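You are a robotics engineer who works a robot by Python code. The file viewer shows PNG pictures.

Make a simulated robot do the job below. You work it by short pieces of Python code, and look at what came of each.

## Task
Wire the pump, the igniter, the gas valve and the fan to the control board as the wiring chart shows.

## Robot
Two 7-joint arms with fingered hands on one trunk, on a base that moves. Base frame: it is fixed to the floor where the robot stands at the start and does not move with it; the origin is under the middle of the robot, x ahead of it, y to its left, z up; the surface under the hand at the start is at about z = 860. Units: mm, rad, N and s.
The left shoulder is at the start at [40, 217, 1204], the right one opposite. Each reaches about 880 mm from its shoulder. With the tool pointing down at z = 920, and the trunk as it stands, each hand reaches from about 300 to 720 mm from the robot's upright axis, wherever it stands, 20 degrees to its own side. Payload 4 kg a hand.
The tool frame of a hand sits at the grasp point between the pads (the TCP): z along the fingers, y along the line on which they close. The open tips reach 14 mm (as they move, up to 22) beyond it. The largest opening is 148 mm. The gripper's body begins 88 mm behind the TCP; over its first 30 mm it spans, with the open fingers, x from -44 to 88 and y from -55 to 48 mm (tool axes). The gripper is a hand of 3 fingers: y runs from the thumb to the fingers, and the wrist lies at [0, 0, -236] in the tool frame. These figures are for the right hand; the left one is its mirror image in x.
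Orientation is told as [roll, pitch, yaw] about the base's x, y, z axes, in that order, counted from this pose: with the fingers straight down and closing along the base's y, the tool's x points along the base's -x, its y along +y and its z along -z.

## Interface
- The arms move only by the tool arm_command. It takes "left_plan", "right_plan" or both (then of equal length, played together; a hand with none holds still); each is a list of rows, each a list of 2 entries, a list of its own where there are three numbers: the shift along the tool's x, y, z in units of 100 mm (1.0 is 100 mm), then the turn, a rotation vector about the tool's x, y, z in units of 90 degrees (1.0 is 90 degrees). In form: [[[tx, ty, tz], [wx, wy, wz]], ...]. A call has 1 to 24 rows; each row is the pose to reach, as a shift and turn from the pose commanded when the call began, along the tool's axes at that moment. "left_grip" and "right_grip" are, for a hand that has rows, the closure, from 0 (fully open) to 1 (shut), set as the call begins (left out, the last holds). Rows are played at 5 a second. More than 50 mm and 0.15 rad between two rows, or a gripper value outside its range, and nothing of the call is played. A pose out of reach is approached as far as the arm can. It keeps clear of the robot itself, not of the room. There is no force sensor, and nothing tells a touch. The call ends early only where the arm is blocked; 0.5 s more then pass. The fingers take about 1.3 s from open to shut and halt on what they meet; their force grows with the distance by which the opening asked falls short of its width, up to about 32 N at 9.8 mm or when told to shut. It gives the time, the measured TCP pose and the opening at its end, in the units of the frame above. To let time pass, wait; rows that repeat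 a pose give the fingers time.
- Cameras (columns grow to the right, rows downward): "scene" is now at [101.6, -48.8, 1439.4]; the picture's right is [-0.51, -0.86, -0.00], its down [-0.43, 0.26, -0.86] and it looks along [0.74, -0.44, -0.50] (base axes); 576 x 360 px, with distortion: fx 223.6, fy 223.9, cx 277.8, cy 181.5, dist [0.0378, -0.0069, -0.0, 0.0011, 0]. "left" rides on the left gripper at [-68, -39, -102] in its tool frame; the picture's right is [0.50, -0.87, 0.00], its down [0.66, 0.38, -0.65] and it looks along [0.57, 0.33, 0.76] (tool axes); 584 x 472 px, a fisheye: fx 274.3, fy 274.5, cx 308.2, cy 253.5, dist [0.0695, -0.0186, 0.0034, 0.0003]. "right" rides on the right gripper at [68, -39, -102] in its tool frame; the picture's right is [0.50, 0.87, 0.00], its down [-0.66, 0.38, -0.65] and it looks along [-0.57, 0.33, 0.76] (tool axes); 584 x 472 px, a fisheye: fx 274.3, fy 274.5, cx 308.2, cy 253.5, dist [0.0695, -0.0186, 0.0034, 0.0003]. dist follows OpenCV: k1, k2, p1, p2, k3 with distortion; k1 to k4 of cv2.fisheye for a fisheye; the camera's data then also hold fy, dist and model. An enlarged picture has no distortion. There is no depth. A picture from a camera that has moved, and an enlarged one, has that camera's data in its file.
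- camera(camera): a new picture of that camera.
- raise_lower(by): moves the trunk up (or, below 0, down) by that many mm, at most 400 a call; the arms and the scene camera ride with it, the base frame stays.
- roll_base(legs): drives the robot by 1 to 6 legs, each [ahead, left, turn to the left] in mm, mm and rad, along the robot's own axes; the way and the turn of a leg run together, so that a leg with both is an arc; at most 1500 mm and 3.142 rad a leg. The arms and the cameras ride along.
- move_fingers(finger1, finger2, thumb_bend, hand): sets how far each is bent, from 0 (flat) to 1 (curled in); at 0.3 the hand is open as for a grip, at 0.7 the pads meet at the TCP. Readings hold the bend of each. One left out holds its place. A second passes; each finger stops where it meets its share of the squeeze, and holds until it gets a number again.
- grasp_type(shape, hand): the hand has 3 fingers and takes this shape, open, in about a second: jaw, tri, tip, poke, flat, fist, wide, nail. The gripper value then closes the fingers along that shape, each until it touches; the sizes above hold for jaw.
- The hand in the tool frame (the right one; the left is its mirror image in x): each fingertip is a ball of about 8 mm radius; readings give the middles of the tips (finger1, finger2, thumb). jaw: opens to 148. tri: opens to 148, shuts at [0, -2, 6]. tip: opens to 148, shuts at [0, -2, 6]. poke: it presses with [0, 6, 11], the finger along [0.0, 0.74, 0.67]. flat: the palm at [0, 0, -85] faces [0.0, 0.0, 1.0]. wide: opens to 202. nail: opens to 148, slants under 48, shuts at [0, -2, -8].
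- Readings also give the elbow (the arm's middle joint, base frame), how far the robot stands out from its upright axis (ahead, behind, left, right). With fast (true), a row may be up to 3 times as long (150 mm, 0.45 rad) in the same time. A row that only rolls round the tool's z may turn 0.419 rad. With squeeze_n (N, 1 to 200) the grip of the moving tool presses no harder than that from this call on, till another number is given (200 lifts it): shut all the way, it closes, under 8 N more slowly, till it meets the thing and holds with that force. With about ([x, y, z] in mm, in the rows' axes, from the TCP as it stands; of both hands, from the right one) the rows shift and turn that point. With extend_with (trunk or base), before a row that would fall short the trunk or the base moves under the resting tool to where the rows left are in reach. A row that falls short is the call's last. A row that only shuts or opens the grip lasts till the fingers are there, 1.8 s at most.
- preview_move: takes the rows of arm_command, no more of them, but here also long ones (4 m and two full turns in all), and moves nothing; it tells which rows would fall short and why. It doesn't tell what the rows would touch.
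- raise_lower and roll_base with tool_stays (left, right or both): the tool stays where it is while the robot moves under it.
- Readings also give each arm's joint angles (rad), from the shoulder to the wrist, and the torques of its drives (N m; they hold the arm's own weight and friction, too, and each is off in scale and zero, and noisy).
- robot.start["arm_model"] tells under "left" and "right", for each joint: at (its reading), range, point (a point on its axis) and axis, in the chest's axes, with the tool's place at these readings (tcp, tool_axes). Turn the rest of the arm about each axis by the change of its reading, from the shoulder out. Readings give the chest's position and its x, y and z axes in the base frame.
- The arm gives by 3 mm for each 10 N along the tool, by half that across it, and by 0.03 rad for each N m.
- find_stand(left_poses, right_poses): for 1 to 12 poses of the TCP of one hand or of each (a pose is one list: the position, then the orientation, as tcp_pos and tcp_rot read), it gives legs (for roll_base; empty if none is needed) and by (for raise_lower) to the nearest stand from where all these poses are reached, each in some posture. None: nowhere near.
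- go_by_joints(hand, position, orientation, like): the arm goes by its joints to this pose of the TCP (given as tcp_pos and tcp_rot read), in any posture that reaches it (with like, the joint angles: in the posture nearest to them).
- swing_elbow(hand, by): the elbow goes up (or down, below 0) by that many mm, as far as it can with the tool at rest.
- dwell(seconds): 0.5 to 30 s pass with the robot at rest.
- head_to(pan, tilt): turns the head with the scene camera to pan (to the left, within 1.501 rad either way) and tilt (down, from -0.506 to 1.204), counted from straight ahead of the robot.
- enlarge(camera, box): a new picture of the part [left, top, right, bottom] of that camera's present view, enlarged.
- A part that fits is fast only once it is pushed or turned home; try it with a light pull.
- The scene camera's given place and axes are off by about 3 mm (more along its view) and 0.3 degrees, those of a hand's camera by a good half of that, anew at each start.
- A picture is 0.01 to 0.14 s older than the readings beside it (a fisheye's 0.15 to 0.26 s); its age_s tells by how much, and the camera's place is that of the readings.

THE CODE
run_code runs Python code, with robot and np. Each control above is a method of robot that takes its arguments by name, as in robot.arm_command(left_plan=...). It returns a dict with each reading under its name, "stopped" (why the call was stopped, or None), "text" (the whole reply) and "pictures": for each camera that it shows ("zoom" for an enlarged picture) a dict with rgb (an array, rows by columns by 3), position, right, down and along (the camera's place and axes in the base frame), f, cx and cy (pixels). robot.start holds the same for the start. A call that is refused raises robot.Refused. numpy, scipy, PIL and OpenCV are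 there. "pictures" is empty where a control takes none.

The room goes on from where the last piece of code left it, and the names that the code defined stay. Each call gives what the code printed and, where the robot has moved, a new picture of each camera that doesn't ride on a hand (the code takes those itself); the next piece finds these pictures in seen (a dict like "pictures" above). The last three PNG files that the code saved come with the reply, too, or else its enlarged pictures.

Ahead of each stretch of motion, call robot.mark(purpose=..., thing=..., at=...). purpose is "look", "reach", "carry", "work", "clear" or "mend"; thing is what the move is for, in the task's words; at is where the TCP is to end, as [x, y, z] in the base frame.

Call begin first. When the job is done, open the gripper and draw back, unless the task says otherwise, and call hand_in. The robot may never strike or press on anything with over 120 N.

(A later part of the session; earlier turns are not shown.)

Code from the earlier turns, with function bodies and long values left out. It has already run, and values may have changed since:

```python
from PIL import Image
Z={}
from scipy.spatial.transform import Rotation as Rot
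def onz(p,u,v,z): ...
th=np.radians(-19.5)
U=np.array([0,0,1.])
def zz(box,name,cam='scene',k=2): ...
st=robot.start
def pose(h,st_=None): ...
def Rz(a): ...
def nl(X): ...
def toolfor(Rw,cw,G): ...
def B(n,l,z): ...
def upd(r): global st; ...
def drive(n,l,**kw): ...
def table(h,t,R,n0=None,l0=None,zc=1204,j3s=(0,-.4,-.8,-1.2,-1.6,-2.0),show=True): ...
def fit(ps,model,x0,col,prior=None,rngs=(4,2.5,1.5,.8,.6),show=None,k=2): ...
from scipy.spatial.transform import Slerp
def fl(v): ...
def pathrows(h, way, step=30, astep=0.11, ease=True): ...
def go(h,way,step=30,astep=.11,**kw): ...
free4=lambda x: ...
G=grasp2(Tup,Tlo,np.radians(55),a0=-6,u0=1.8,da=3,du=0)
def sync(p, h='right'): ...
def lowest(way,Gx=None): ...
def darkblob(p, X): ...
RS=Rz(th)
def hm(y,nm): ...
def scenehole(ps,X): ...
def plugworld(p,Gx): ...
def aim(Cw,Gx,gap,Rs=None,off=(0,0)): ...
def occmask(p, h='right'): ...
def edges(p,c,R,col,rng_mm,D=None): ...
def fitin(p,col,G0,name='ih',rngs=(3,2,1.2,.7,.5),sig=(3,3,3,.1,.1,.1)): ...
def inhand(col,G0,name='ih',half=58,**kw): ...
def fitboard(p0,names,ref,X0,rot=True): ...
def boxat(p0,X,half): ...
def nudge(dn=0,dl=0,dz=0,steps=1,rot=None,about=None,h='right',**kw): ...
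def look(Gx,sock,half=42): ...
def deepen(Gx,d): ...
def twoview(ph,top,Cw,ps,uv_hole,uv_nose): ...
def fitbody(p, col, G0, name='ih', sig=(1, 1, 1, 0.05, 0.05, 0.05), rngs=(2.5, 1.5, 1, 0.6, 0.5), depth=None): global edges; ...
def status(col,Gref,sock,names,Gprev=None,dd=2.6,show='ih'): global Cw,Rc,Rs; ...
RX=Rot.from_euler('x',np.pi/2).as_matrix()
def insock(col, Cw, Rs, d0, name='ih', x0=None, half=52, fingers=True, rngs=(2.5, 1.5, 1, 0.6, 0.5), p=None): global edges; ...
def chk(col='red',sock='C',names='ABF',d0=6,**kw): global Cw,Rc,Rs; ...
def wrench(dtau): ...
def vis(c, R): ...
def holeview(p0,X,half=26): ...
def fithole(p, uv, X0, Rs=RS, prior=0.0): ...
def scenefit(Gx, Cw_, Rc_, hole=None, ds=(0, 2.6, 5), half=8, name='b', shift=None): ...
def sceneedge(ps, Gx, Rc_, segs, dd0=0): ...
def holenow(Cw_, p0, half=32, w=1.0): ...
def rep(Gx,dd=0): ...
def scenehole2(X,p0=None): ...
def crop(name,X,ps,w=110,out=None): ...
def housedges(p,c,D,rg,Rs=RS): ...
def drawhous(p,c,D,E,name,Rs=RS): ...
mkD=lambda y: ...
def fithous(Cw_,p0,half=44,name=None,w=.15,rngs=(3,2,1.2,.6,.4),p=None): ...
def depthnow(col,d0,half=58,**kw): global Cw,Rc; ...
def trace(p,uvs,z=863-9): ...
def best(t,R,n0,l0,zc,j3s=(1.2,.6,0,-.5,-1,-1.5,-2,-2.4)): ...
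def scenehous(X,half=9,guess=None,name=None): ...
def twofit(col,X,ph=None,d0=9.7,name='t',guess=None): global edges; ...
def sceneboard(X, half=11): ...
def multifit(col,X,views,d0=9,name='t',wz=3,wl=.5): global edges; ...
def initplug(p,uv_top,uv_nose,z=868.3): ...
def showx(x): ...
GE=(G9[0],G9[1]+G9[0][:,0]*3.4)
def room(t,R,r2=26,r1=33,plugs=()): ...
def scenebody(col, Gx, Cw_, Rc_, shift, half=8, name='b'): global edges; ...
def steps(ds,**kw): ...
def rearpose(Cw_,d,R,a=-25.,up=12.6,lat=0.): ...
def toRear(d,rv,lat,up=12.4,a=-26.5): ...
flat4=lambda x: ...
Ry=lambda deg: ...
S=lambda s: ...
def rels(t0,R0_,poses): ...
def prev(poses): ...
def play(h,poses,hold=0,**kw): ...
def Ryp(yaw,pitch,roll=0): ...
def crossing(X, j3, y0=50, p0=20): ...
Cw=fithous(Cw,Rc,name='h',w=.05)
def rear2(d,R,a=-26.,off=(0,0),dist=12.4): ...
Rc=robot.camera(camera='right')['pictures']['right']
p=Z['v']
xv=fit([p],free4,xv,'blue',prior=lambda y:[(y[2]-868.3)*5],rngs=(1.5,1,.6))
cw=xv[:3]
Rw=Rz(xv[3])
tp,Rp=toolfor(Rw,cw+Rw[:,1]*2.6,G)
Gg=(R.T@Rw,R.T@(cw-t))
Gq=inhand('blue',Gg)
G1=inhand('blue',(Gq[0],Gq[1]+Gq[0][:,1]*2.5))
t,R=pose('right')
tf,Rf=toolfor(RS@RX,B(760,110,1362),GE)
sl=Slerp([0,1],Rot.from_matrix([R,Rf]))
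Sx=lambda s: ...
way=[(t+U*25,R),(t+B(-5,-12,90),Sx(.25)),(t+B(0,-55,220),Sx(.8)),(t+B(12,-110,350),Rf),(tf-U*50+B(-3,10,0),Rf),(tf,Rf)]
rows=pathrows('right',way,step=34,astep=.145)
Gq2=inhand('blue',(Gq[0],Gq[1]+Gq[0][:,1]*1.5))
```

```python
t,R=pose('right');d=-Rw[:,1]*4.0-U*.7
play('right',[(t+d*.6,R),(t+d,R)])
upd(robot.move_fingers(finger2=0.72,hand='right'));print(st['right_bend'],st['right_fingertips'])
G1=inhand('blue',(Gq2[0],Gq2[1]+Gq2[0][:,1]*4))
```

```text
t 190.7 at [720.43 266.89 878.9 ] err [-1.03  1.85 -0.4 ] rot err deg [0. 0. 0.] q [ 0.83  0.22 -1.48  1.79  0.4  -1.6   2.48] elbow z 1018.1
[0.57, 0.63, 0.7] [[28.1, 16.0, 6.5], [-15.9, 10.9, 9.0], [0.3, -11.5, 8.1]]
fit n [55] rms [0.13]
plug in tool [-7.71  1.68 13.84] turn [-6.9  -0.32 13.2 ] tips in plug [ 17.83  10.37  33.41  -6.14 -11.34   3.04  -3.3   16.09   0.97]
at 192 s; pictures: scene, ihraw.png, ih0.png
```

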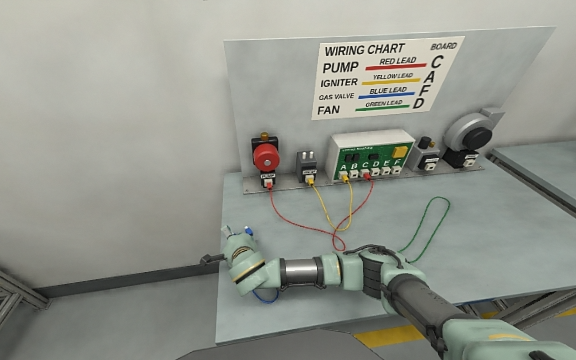

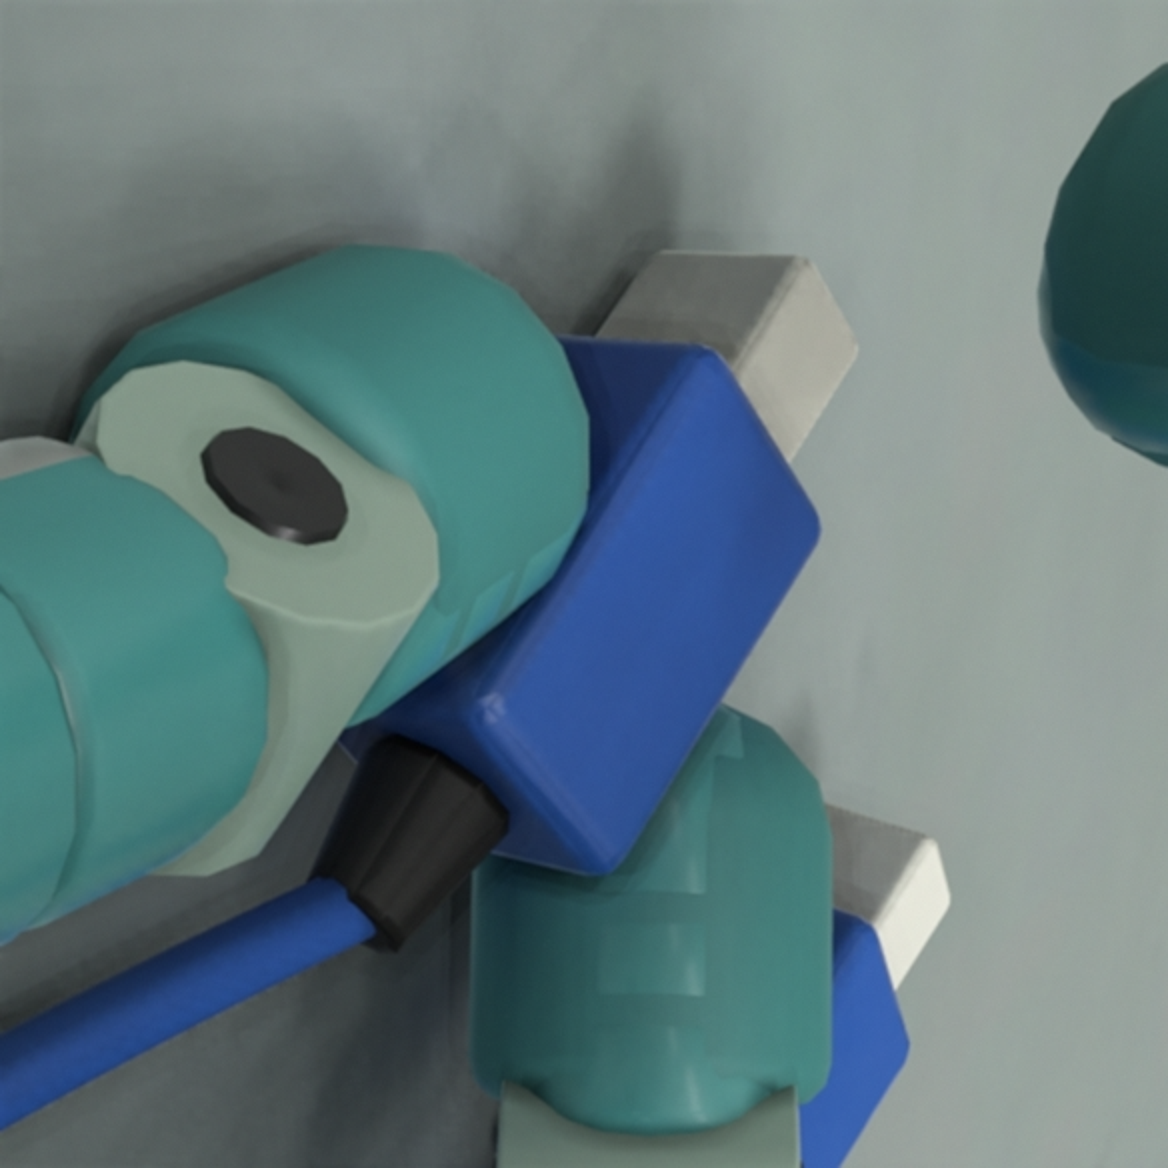

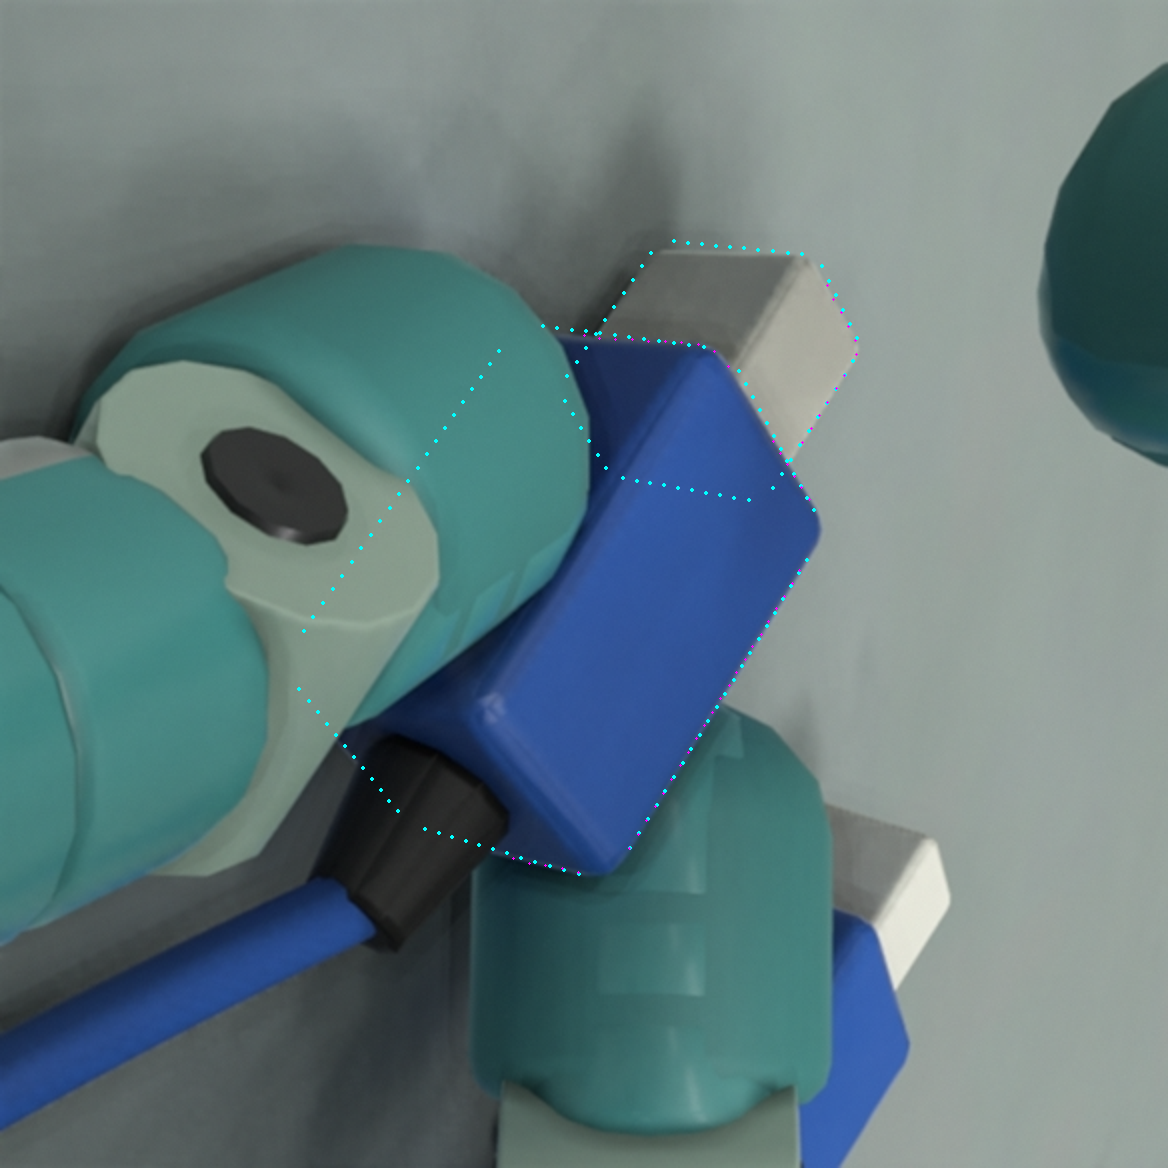

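```python
G1=fitin(Z['ihraw'],'blue',G1);G1=fitin(Z['ihraw'],'blue',G1)
for nm,g in(('GE',GE),('G1',G1)):
    print(nm,'turn from G',np.degrees(Rot.from_matrix(G[0].T@g[0]).as_rotvec()),'wrist (a,up,right)',(np.array([0,0,-236])-g[1])@g[0])
    t_,R_=aim(Cw,g,-4);room(t_,R_)
t,R=pose('right')
for top in[(760,110,1362),(800,100,1362),(800,40,1362),(780,0,1362)]:
  for fr in(1,.6):
    tf,Rf=toolfor(RS@RX,B(*top),G1)
    sl=Slerp([0,1],Rot.from_matrix([R,Rf]));Sx=lambda s:sl(s*fr).as_matrix()
    d=tf-t;f=lambda a,b:t+np.r_[d[:2]*a,d[2]*b]
    way=[(t+U*25,R),(f(.1,.19),Sx(.25)),(f(.38,.46),Sx(.8)),(f(.7,.73),Sx(1)),(f(.95,.9),Sx(1)),(tf,Sx(1))]
    rows=pathrows('right',way,step=34,astep=.145);print(top,fr,len(rows),end=' ');prev(rows)
```

```text
fit n [63] rms [0.04]
plug in tool [-7.99  1.71 14.  ] turn [-3.84  0.03 -0.39] tips in plug [ 17.77   8.42  34.29  -6.04 -11.37   2.51  -3.39  16.16   2.29]
fit n [63] rms [0.04]
plug in tool [-7.98  1.71 13.99] turn [-0.04  0.   -0.01] tips in plug [ 17.77   8.4   34.29  -6.04 -11.37   2.5   -3.39  16.16   2.3 ]
GE turn from G [ 3.66 -3.31  9.34] wrist (a,up,right) [-181.59   78.94  155.16]
{'bench': (22.4, 'f2'), 'face': (3.8, 'f1'), 'housings': (-1.0, 'f1')}
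G1 turn from G [-10.94  -0.44   8.27] wrist (a,up,right) [-193.81   34.08  154.4 ]
{'bench': (10.4, 'f2'), 'face': (6.9, 'f1'), 'housings': (-7.1, 'f1')}
(760, 110, 1362) 1 21 right hand would fall short: row 18, 19, 20, 21 (row 18: the arm would meet the robot's body; short by 32.0 mm and 0.0 rad; another posture of the arm reaches the last pose; with extend_with the robot looks for a place from which the rows are in reach)
(760, 110, 1362) 0.6 17 every row is in reach
(800, 100, 1362) 1 21 every row is in reach
(800, 100, 1362) 0.6 17 every row is in reach
(800, 40, 1362) 1 21 right hand would fall short: row 19, 20, 21 (row 19: joint 7 at its end (1 is at the shoulder); short by 20.0 mm and 0.0 rad; another posture of the arm reaches the last pose; with extend_with the robot looks for a place from which the rows are in reach)
(800, 40, 1362) 0.6 18 every row is in reach
(780, 0, 1362) 1 22 right hand would fall short: row 18, 19, 20, 21, 22 (row 18: joint 7 at its end (1 is at the shoulder); short by 15.0 mm and 0.0 rad; another posture of the arm reaches the last pose; with extend_with the robot looks for a place from which the rows are in reach)
(780, 0, 1362) 0.6 18 every row is in reach
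at 192 s; pictures: scene, ih0.png
```

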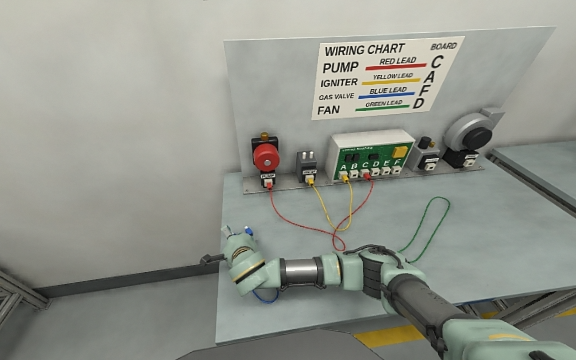

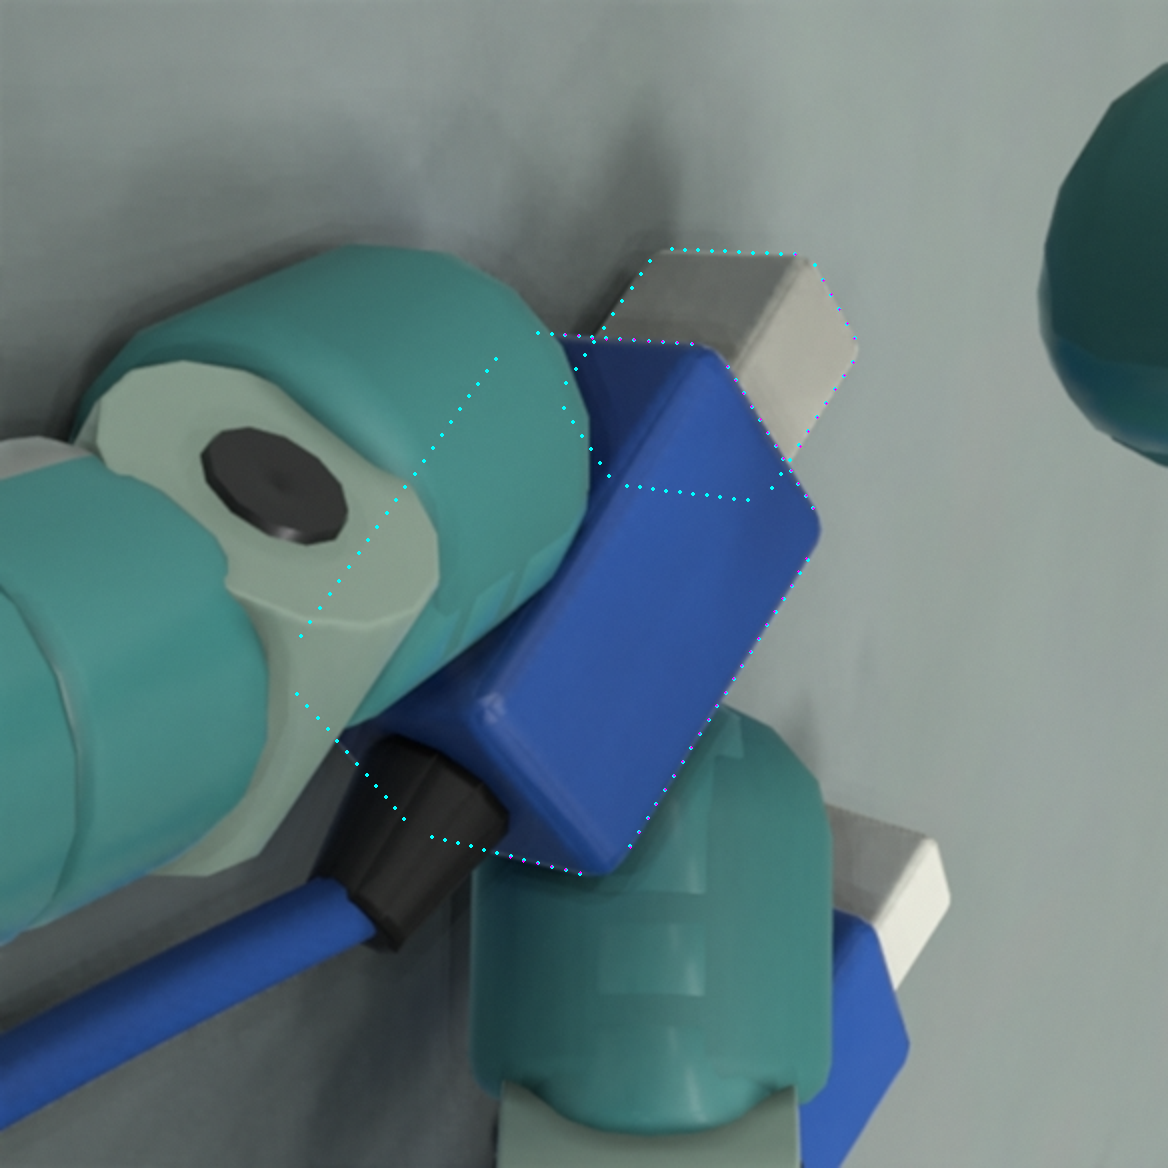

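```python
def liftrows(top,fr):
    t,R=pose('right');tf,Rf=toolfor(RS@RX,B(*top),G1)
    sl=Slerp([0,1],Rot.from_matrix([R,Rf]));Sx=lambda s:sl(s*fr).as_matrix()
    d=tf-t;f=lambda a,b:t+np.r_[d[:2]*a,d[2]*b]
    way=[(t+U*25,R),(f(.1,.19),Sx(.25)),(f(.38,.46),Sx(.7)),(f(.75,.73),Sx(1)),(f(.97,.88),Sx(1)),(tf,Sx(1))]
    rows=pathrows('right',way,step=32,astep=.145)
    return rows[:-2]+[(tf-U*26,Sx(1)),(tf-U*13,Sx(1)),(tf-U*4,Sx(1)),(tf,Sx(1))]
for top,fr in[((795,135,1362),.85),((800,120,1362),.85),((800,120,1362),.7),((800,100,1362),.85)]:
    rows=liftrows(top,fr);print(top,fr,len(rows),end=' ')
    if prev(rows):break
else: raise SystemExit
print([nl(r_[0]).round().tolist() for r_ in rows[-7:]])
robot.mark(purpose='carry',thing='blue lead over the red and yellow leads',at=fl(rows[-1][0]))
play('right',rows)
G2=inhand('blue',G1)
pa=zz([160,100,440,275],'a','scene')
```

```text
(795, 135, 1362) 0.85 21 every row is in reach
[[777.0, 145.0, 1267.0], [783.0, 133.0, 1295.0], [786.0, 126.0, 1324.0], [788.0, 122.0, 1343.0], [788.0, 122.0, 1356.0], [788.0, 122.0, 1365.0], [788.0, 122.0, 1369.0]]
t 197.5 at [ 791.33  122.69 1365.4 ] err [ 3.39  0.3  -3.92] rot err deg [-0.04  0.04  0.05] q [ 1.21 -0.29  0.32  1.97  1.48 -2.62  3.02] elbow z 1160.9
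fit n [68] rms [0.05]
plug in tool [-8.09  0.21 15.88] turn [-5.77 -2.86 -2.71] tips in plug [ 18.24   4.61  35.96  -6.14 -11.22   3.63  -4.27  16.1    4.01]
at 199 s; pictures: scene, ihraw.png, ih0.png, a.png
```

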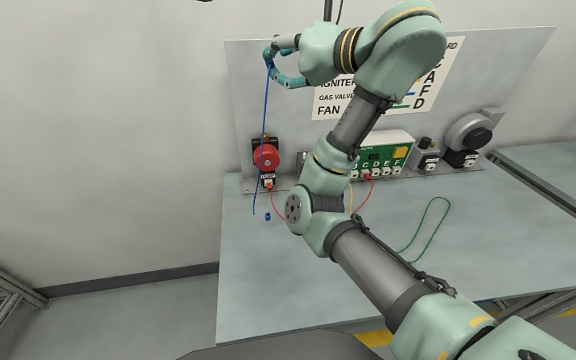

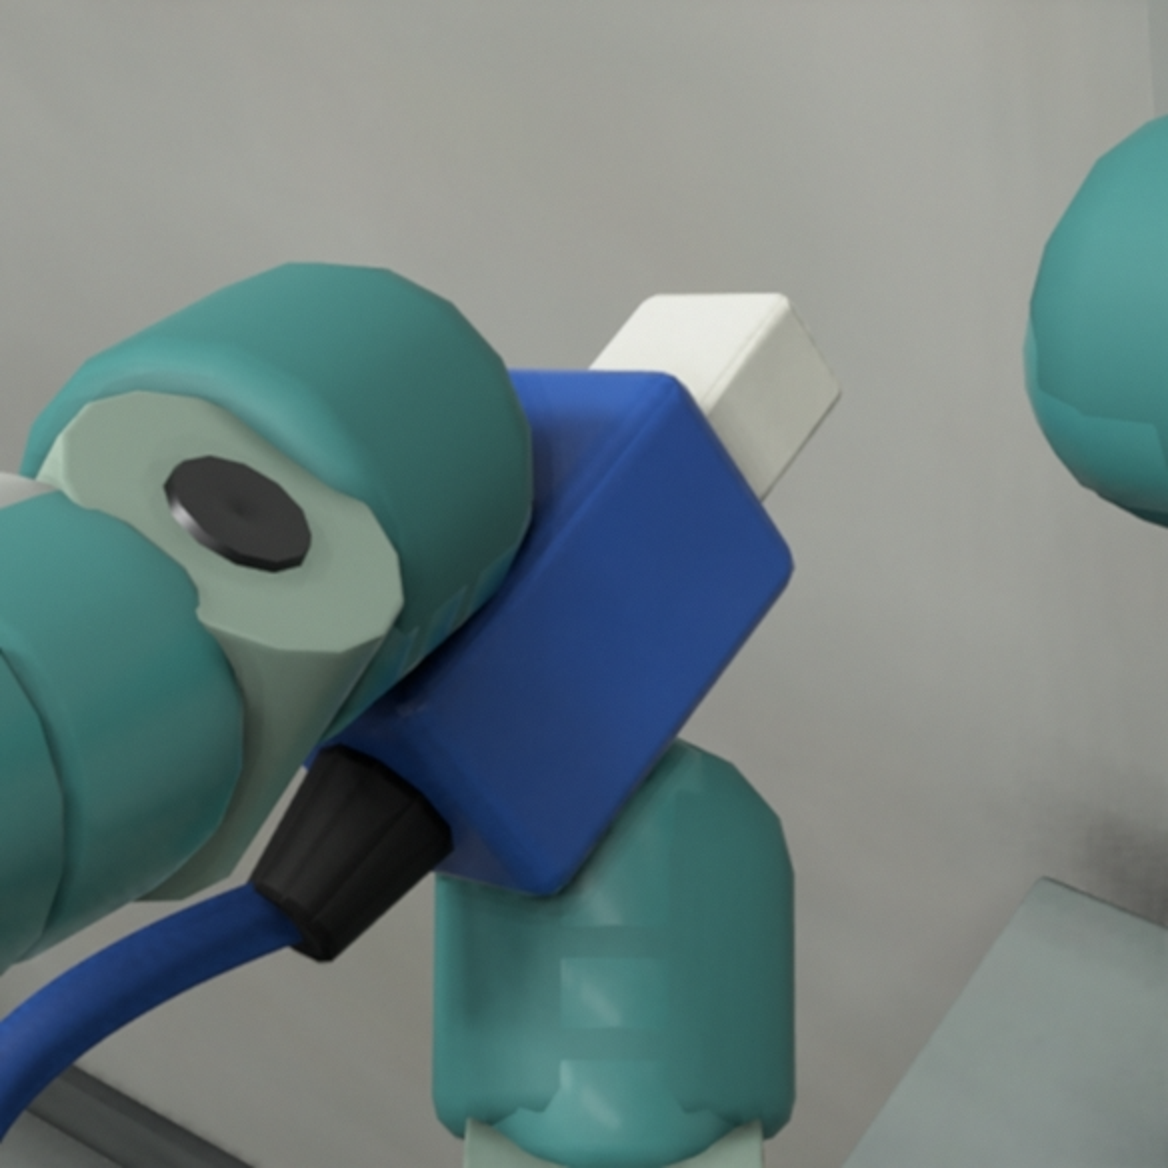

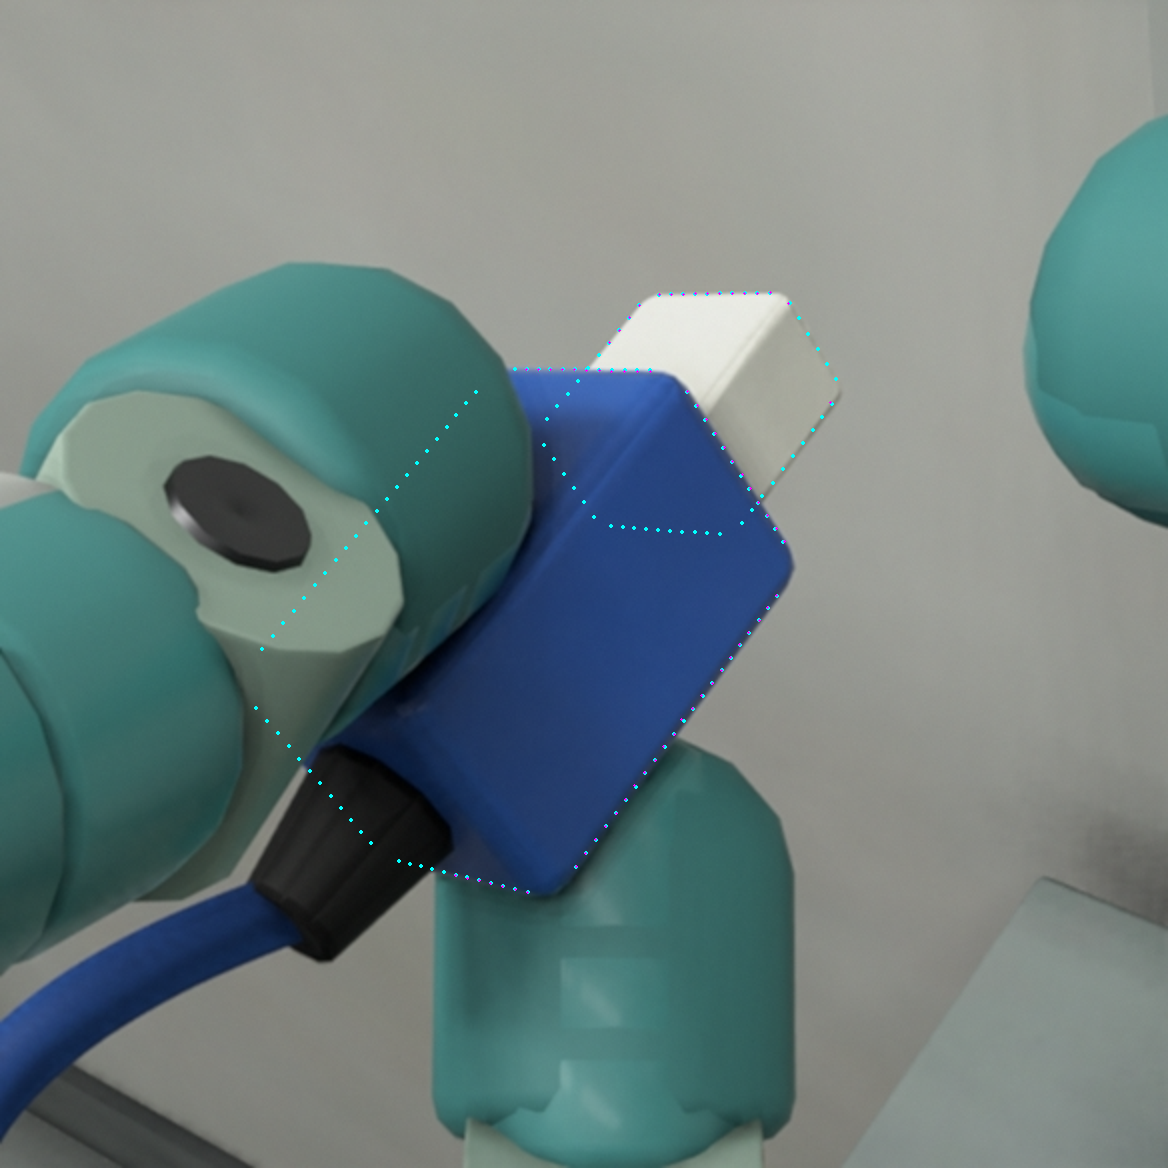

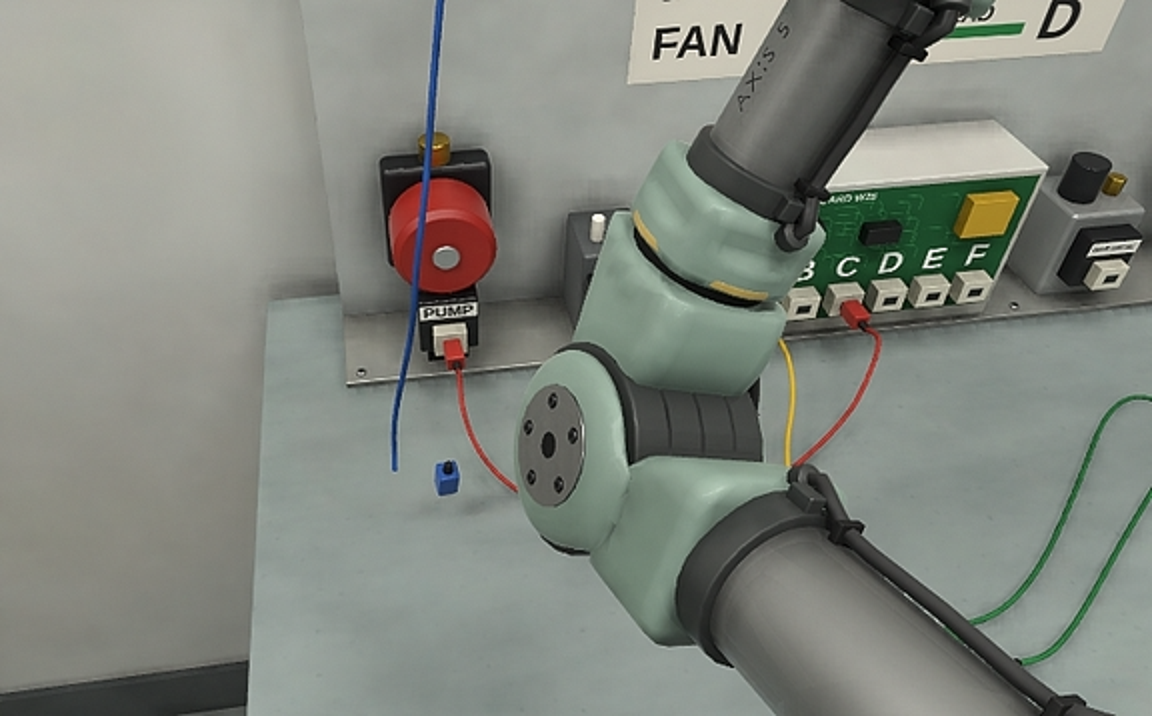

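```python
import time
for i in range(3):
    pa=zz([215,170,315,232],'a%d'%i,'scene',k=1);print(pa.get('age_s'))
    time.sleep(.3)
Image.fromarray(np.hstack([Z['a%d'%i]['rgb'] for i in range(3)])).save('a.png')
print(st['right_joint angles'])
```

```text
0.114
0.11
0.096
[1.206, -0.291, 0.323, 1.97, 1.477, -2.616, 3.021]
at 202 s; pictures: a1.png, a2.png, a.png
```

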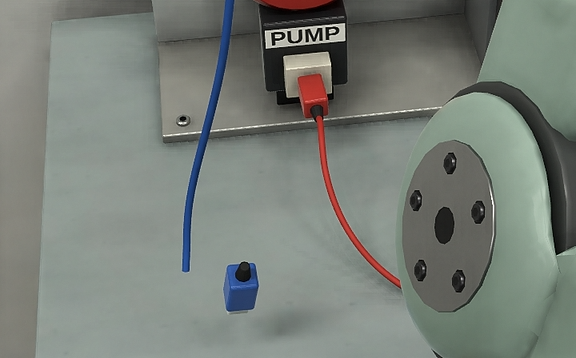

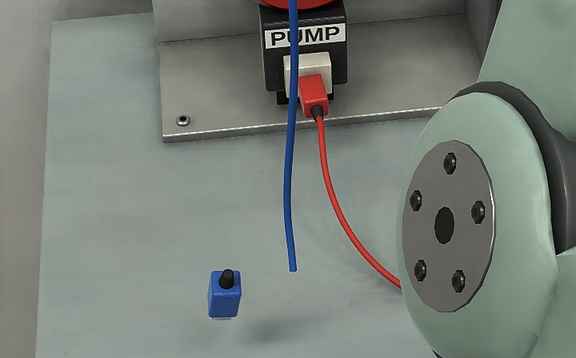

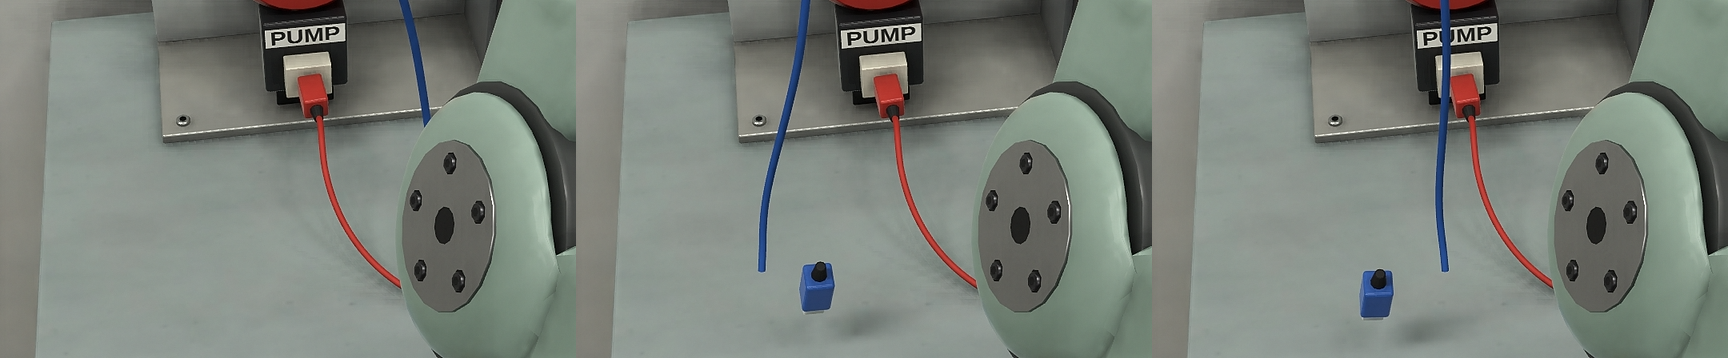

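```python
t,R=pose('right')
robot.mark(purpose='carry',thing='blue lead to the gas valve',at=fl(t+B(6,-510,0)))
drive(190,-306)
for i in range(3):
    pa=zz([170,130,400,274],'a%d'%i,'scene',k=1);time.sleep(.25)
Image.fromarray(np.hstack([Z['a%d'%i]['rgb'] for i in range(3)])).save('a.png')
t,R=pose('right');print(nl(t),st['right_joint angles'],nl(np.array(st['right_elbow'])),st['right_fingertips'])
```

```text
base [ 188.96 -298.44    0.  ] -19.537860813961075
[ 794.7  -386.49 1366.  ] [1.204, -0.291, 0.321, 1.976, 1.478, -2.618, 3.025] [ 566.78 -420.52 1161.8 ] [[28.1, 16.0, 6.5], [-14.8, 9.4, 9.0], [0.2, -13.5, 9.8]]
at 207 s; pictures: scene, a1.png, a2.png, a.png
```

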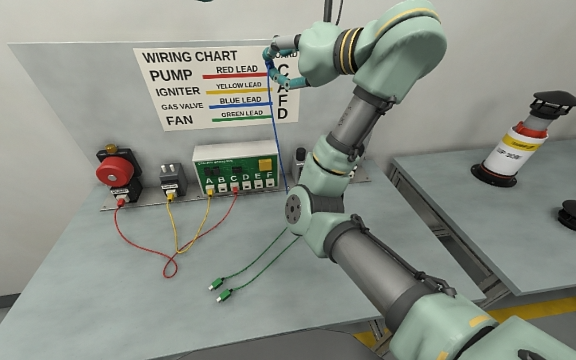

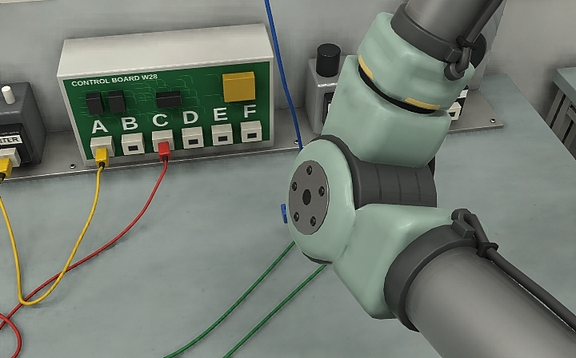

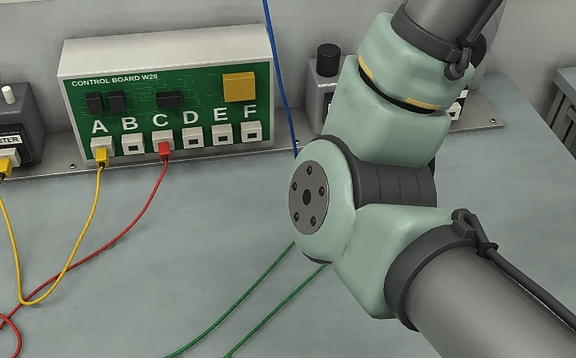

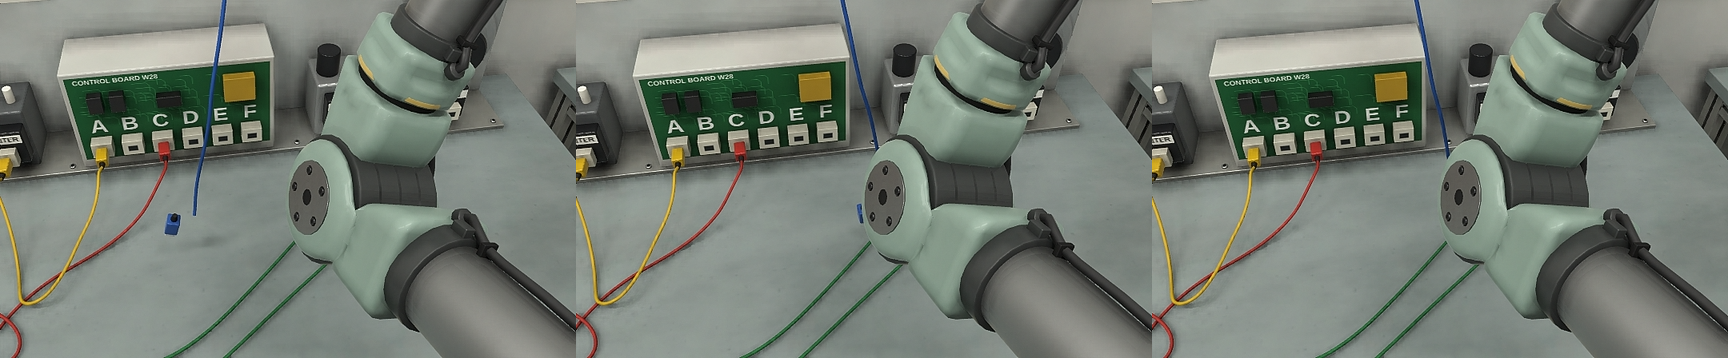

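```python
G3=inhand('blue',G2)
print('turn from G',np.degrees(Rot.from_matrix(G[0].T@G3[0]).as_rotvec()),'wrist',(np.array([0,0,-236])-G3[1])@G3[0])
p=Z['a0'];print([nl(onz(p,u,v,862)).round().tolist() for u,v in[(170,355),(230,305),(295,243),(230,355),(325,266)]],'plug',nl(onz(p,173,224,915)),'shadow',nl(onz(p,205,243,861)))
t,R=pose('right');print('b1',nl(t+R@G3[1]))
Xg=B(926,-529,912);tg,Rg=aim(Xg,G3,30);table('right',tg,Rg)
```

```text
fit n [55] rms [0.06]
plug in tool [-7.55  0.54 15.58] turn [-0.36 -7.67 -0.05] tips in plug [ 22.61   4.42  32.58  -5.87 -11.24   3.7   -3.98  16.08   4.  ]
turn from G [-16.42 -11.6    6.86] wrist [-163.88    6.44  190.92]
[[618.0, -247.0, 862.0], [670.0, -321.0, 862.0], [750.0, -418.0, 862.0], [607.0, -315.0, 862.0], [707.0, -449.0, 862.0]] plug [ 763.75 -260.61  915.  ] shadow [ 769.03 -297.48  861.  ]
b1 [ 802.84 -374.23 1356.88]
    [ 0.63  0.35  0.    0.7   2.31 -1.32  1.2 ] margin 0.55 elbow [ 455. -640. 1002.]
    [ 0.63  0.35  0.    0.7  -1.56  1.32 -2.68] margin 0.32 elbow [ 455. -640. 1002.]
    [ 0.66  0.47 -0.4   0.7   2.69 -1.15  1.05] margin 0.18 elbow [ 453. -669. 1016.]
    [ 0.66  0.46 -0.4   0.7  -1.08  1.16 -2.73] margin 0.27 elbow [ 453. -669. 1016.]
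    [ 0.73  0.56 -0.8   0.7   3.1  -1.06  0.86] margin -0.24 elbow [ 458. -691. 1036.]
    [ 0.73  0.56 -0.8   0.7  -0.61  1.06 -2.85] margin 0.15 elbow [ 458. -691. 1036.]
    [ 0.84  0.62 -1.2   0.7  -2.75 -1.04  0.68] margin 0.11 elbow [ 469. -704. 1059.]
    [ 0.84  0.62 -1.2   0.7  -0.17  1.04 -3.02] margin -0.02 elbow [ 469. -704. 1059.]
    [ 0.96  0.63 -1.6   0.7  -2.32 -1.09  0.54] margin 0.54 elbow [ 484. -708. 1082.]
    [ 0.96  0.63 -1.6   0.7   0.23  1.09  3.09] margin -0.08 elbow [ 484. -708. 1082.]
    [ 1.08  0.61 -2.    0.7  -1.9  -1.2   0.45] margin 0.57 elbow [ 501. -703. 1103.]
    [ 1.08  0.61 -2.    0.7   0.58  1.2   2.93] margin 0.07 elbow [ 501. -703. 1103.]
at 209 s; pictures: ihraw.png, ih0.png
```

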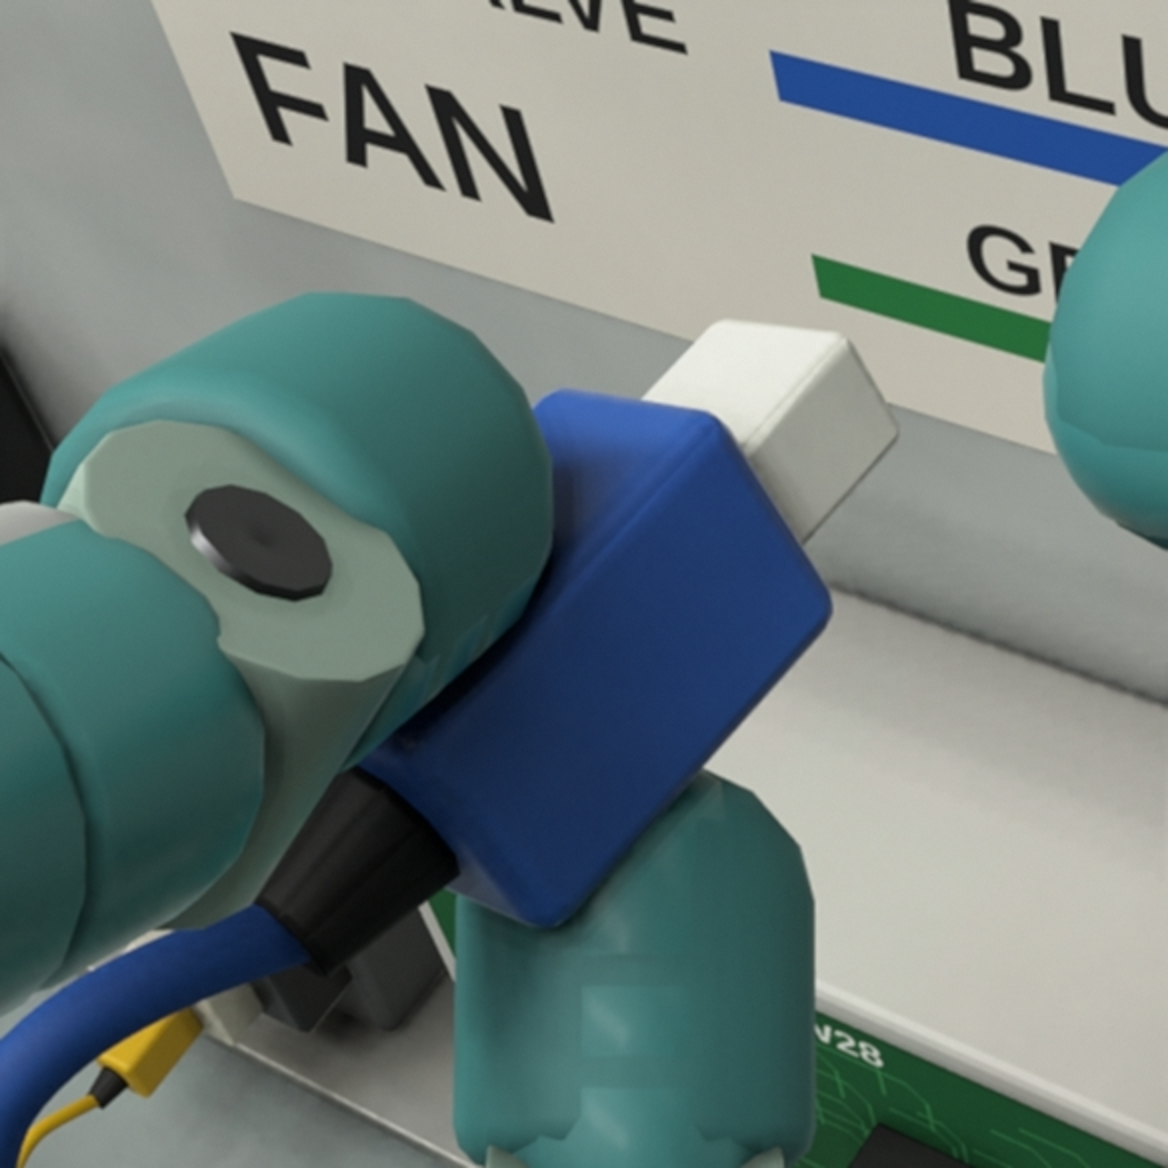

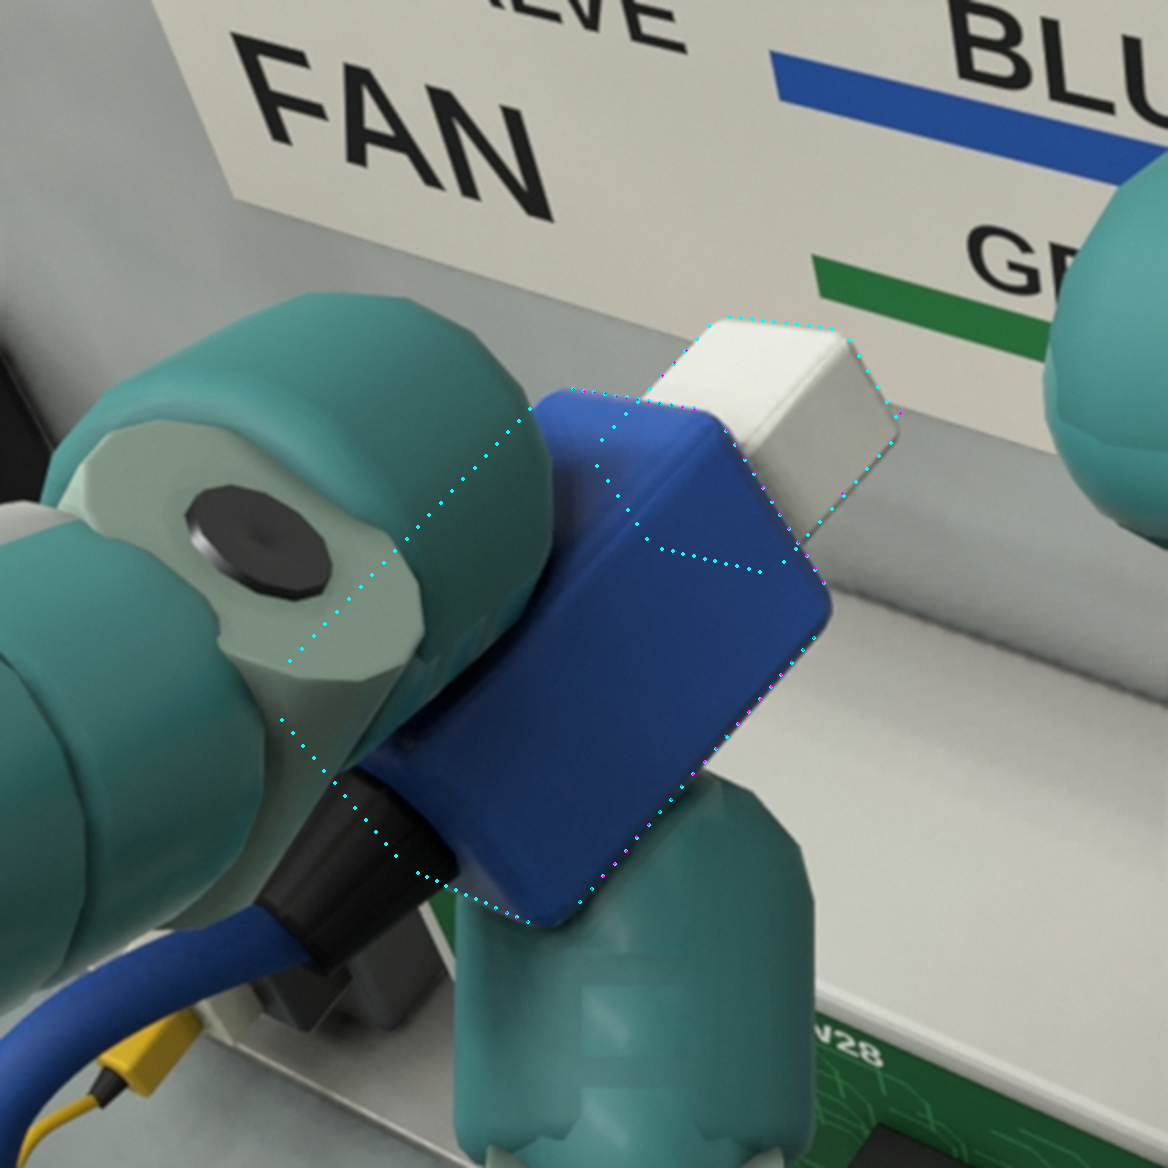

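```python
t,R=pose('right');Rw=Rz(th+np.radians(10));cw=B(848,-422,868.6);tp,Rp=toolfor(Rw,cw,G)
sl=Slerp([0,1],Rot.from_matrix([R,Rp]));Sx=lambda s:sl(s).as_matrix()
at=lambda X,s:(B(*X)-Sx(s)@G3[1],Sx(s))
r1=[at(X,0) for X in[(812,-367,1352),(826,-356,1344),(840,-346,1335),(848,-340,1325),(850,-338,1314),(847,-338,1302),(838,-339,1286)]]
w2=[at((790,-343,1232),.12),at((715,-355,1150),.4),at((700,-395,1070),.65),at((745,-425,985),.9),at((815,-425,915),1),(tp+U*22-Rw[:,0]*6,Rp),(tp+U*10,Rp),(tp+U*4,Rp)]
def rowsfrom(p0,way,step=30,astep=.11):
    global pose
    old=pose;pose=lambda h,st_=None:p0
    try:return pathrows('right',way,step,astep,ease=False)
    finally:pose=old
r2=rowsfrom(r1[-1],w2[:-2],step=36,astep=.145)+w2[-2:]
print(len(r1),len(r2));ok=prev(r1+r2[:17]) and prev(r1[-1:]+r2)
if ok:
    robot.mark(purpose='carry',thing='blue lead down onto the bench before the board',at=fl(tp))
    play('right',r1+r2)
    G4=inhand('blue',(Rot.from_rotvec(Rot.from_matrix(G3[0]@G[0].T).as_rotvec()*.6).as_matrix()@G[0],G3[1]))
    pa=zz([170,130,400,274],'a','scene')
```

```text
7 17
every row is in reach
every row is in reach
t 217.0 at [ 838.61 -411.04  882.7 ] err [-1.16  0.39  1.35] rot err deg [ 0.12 -0.2   0.07] q [ 0.55  0.27 -0.74  1.62  0.29 -1.31  1.83] elbow z 966.6
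fit n [71] rms [0.07]
plug in tool [-7.29  0.79 15.29] turn [-4.24 -0.65  0.93] tips in plug [ 20.07   6.48  33.41  -5.84 -11.19   3.29  -5.33  15.54   3.56]
at 217 s; pictures: scene, ihraw.png, ih0.png, a.png
```

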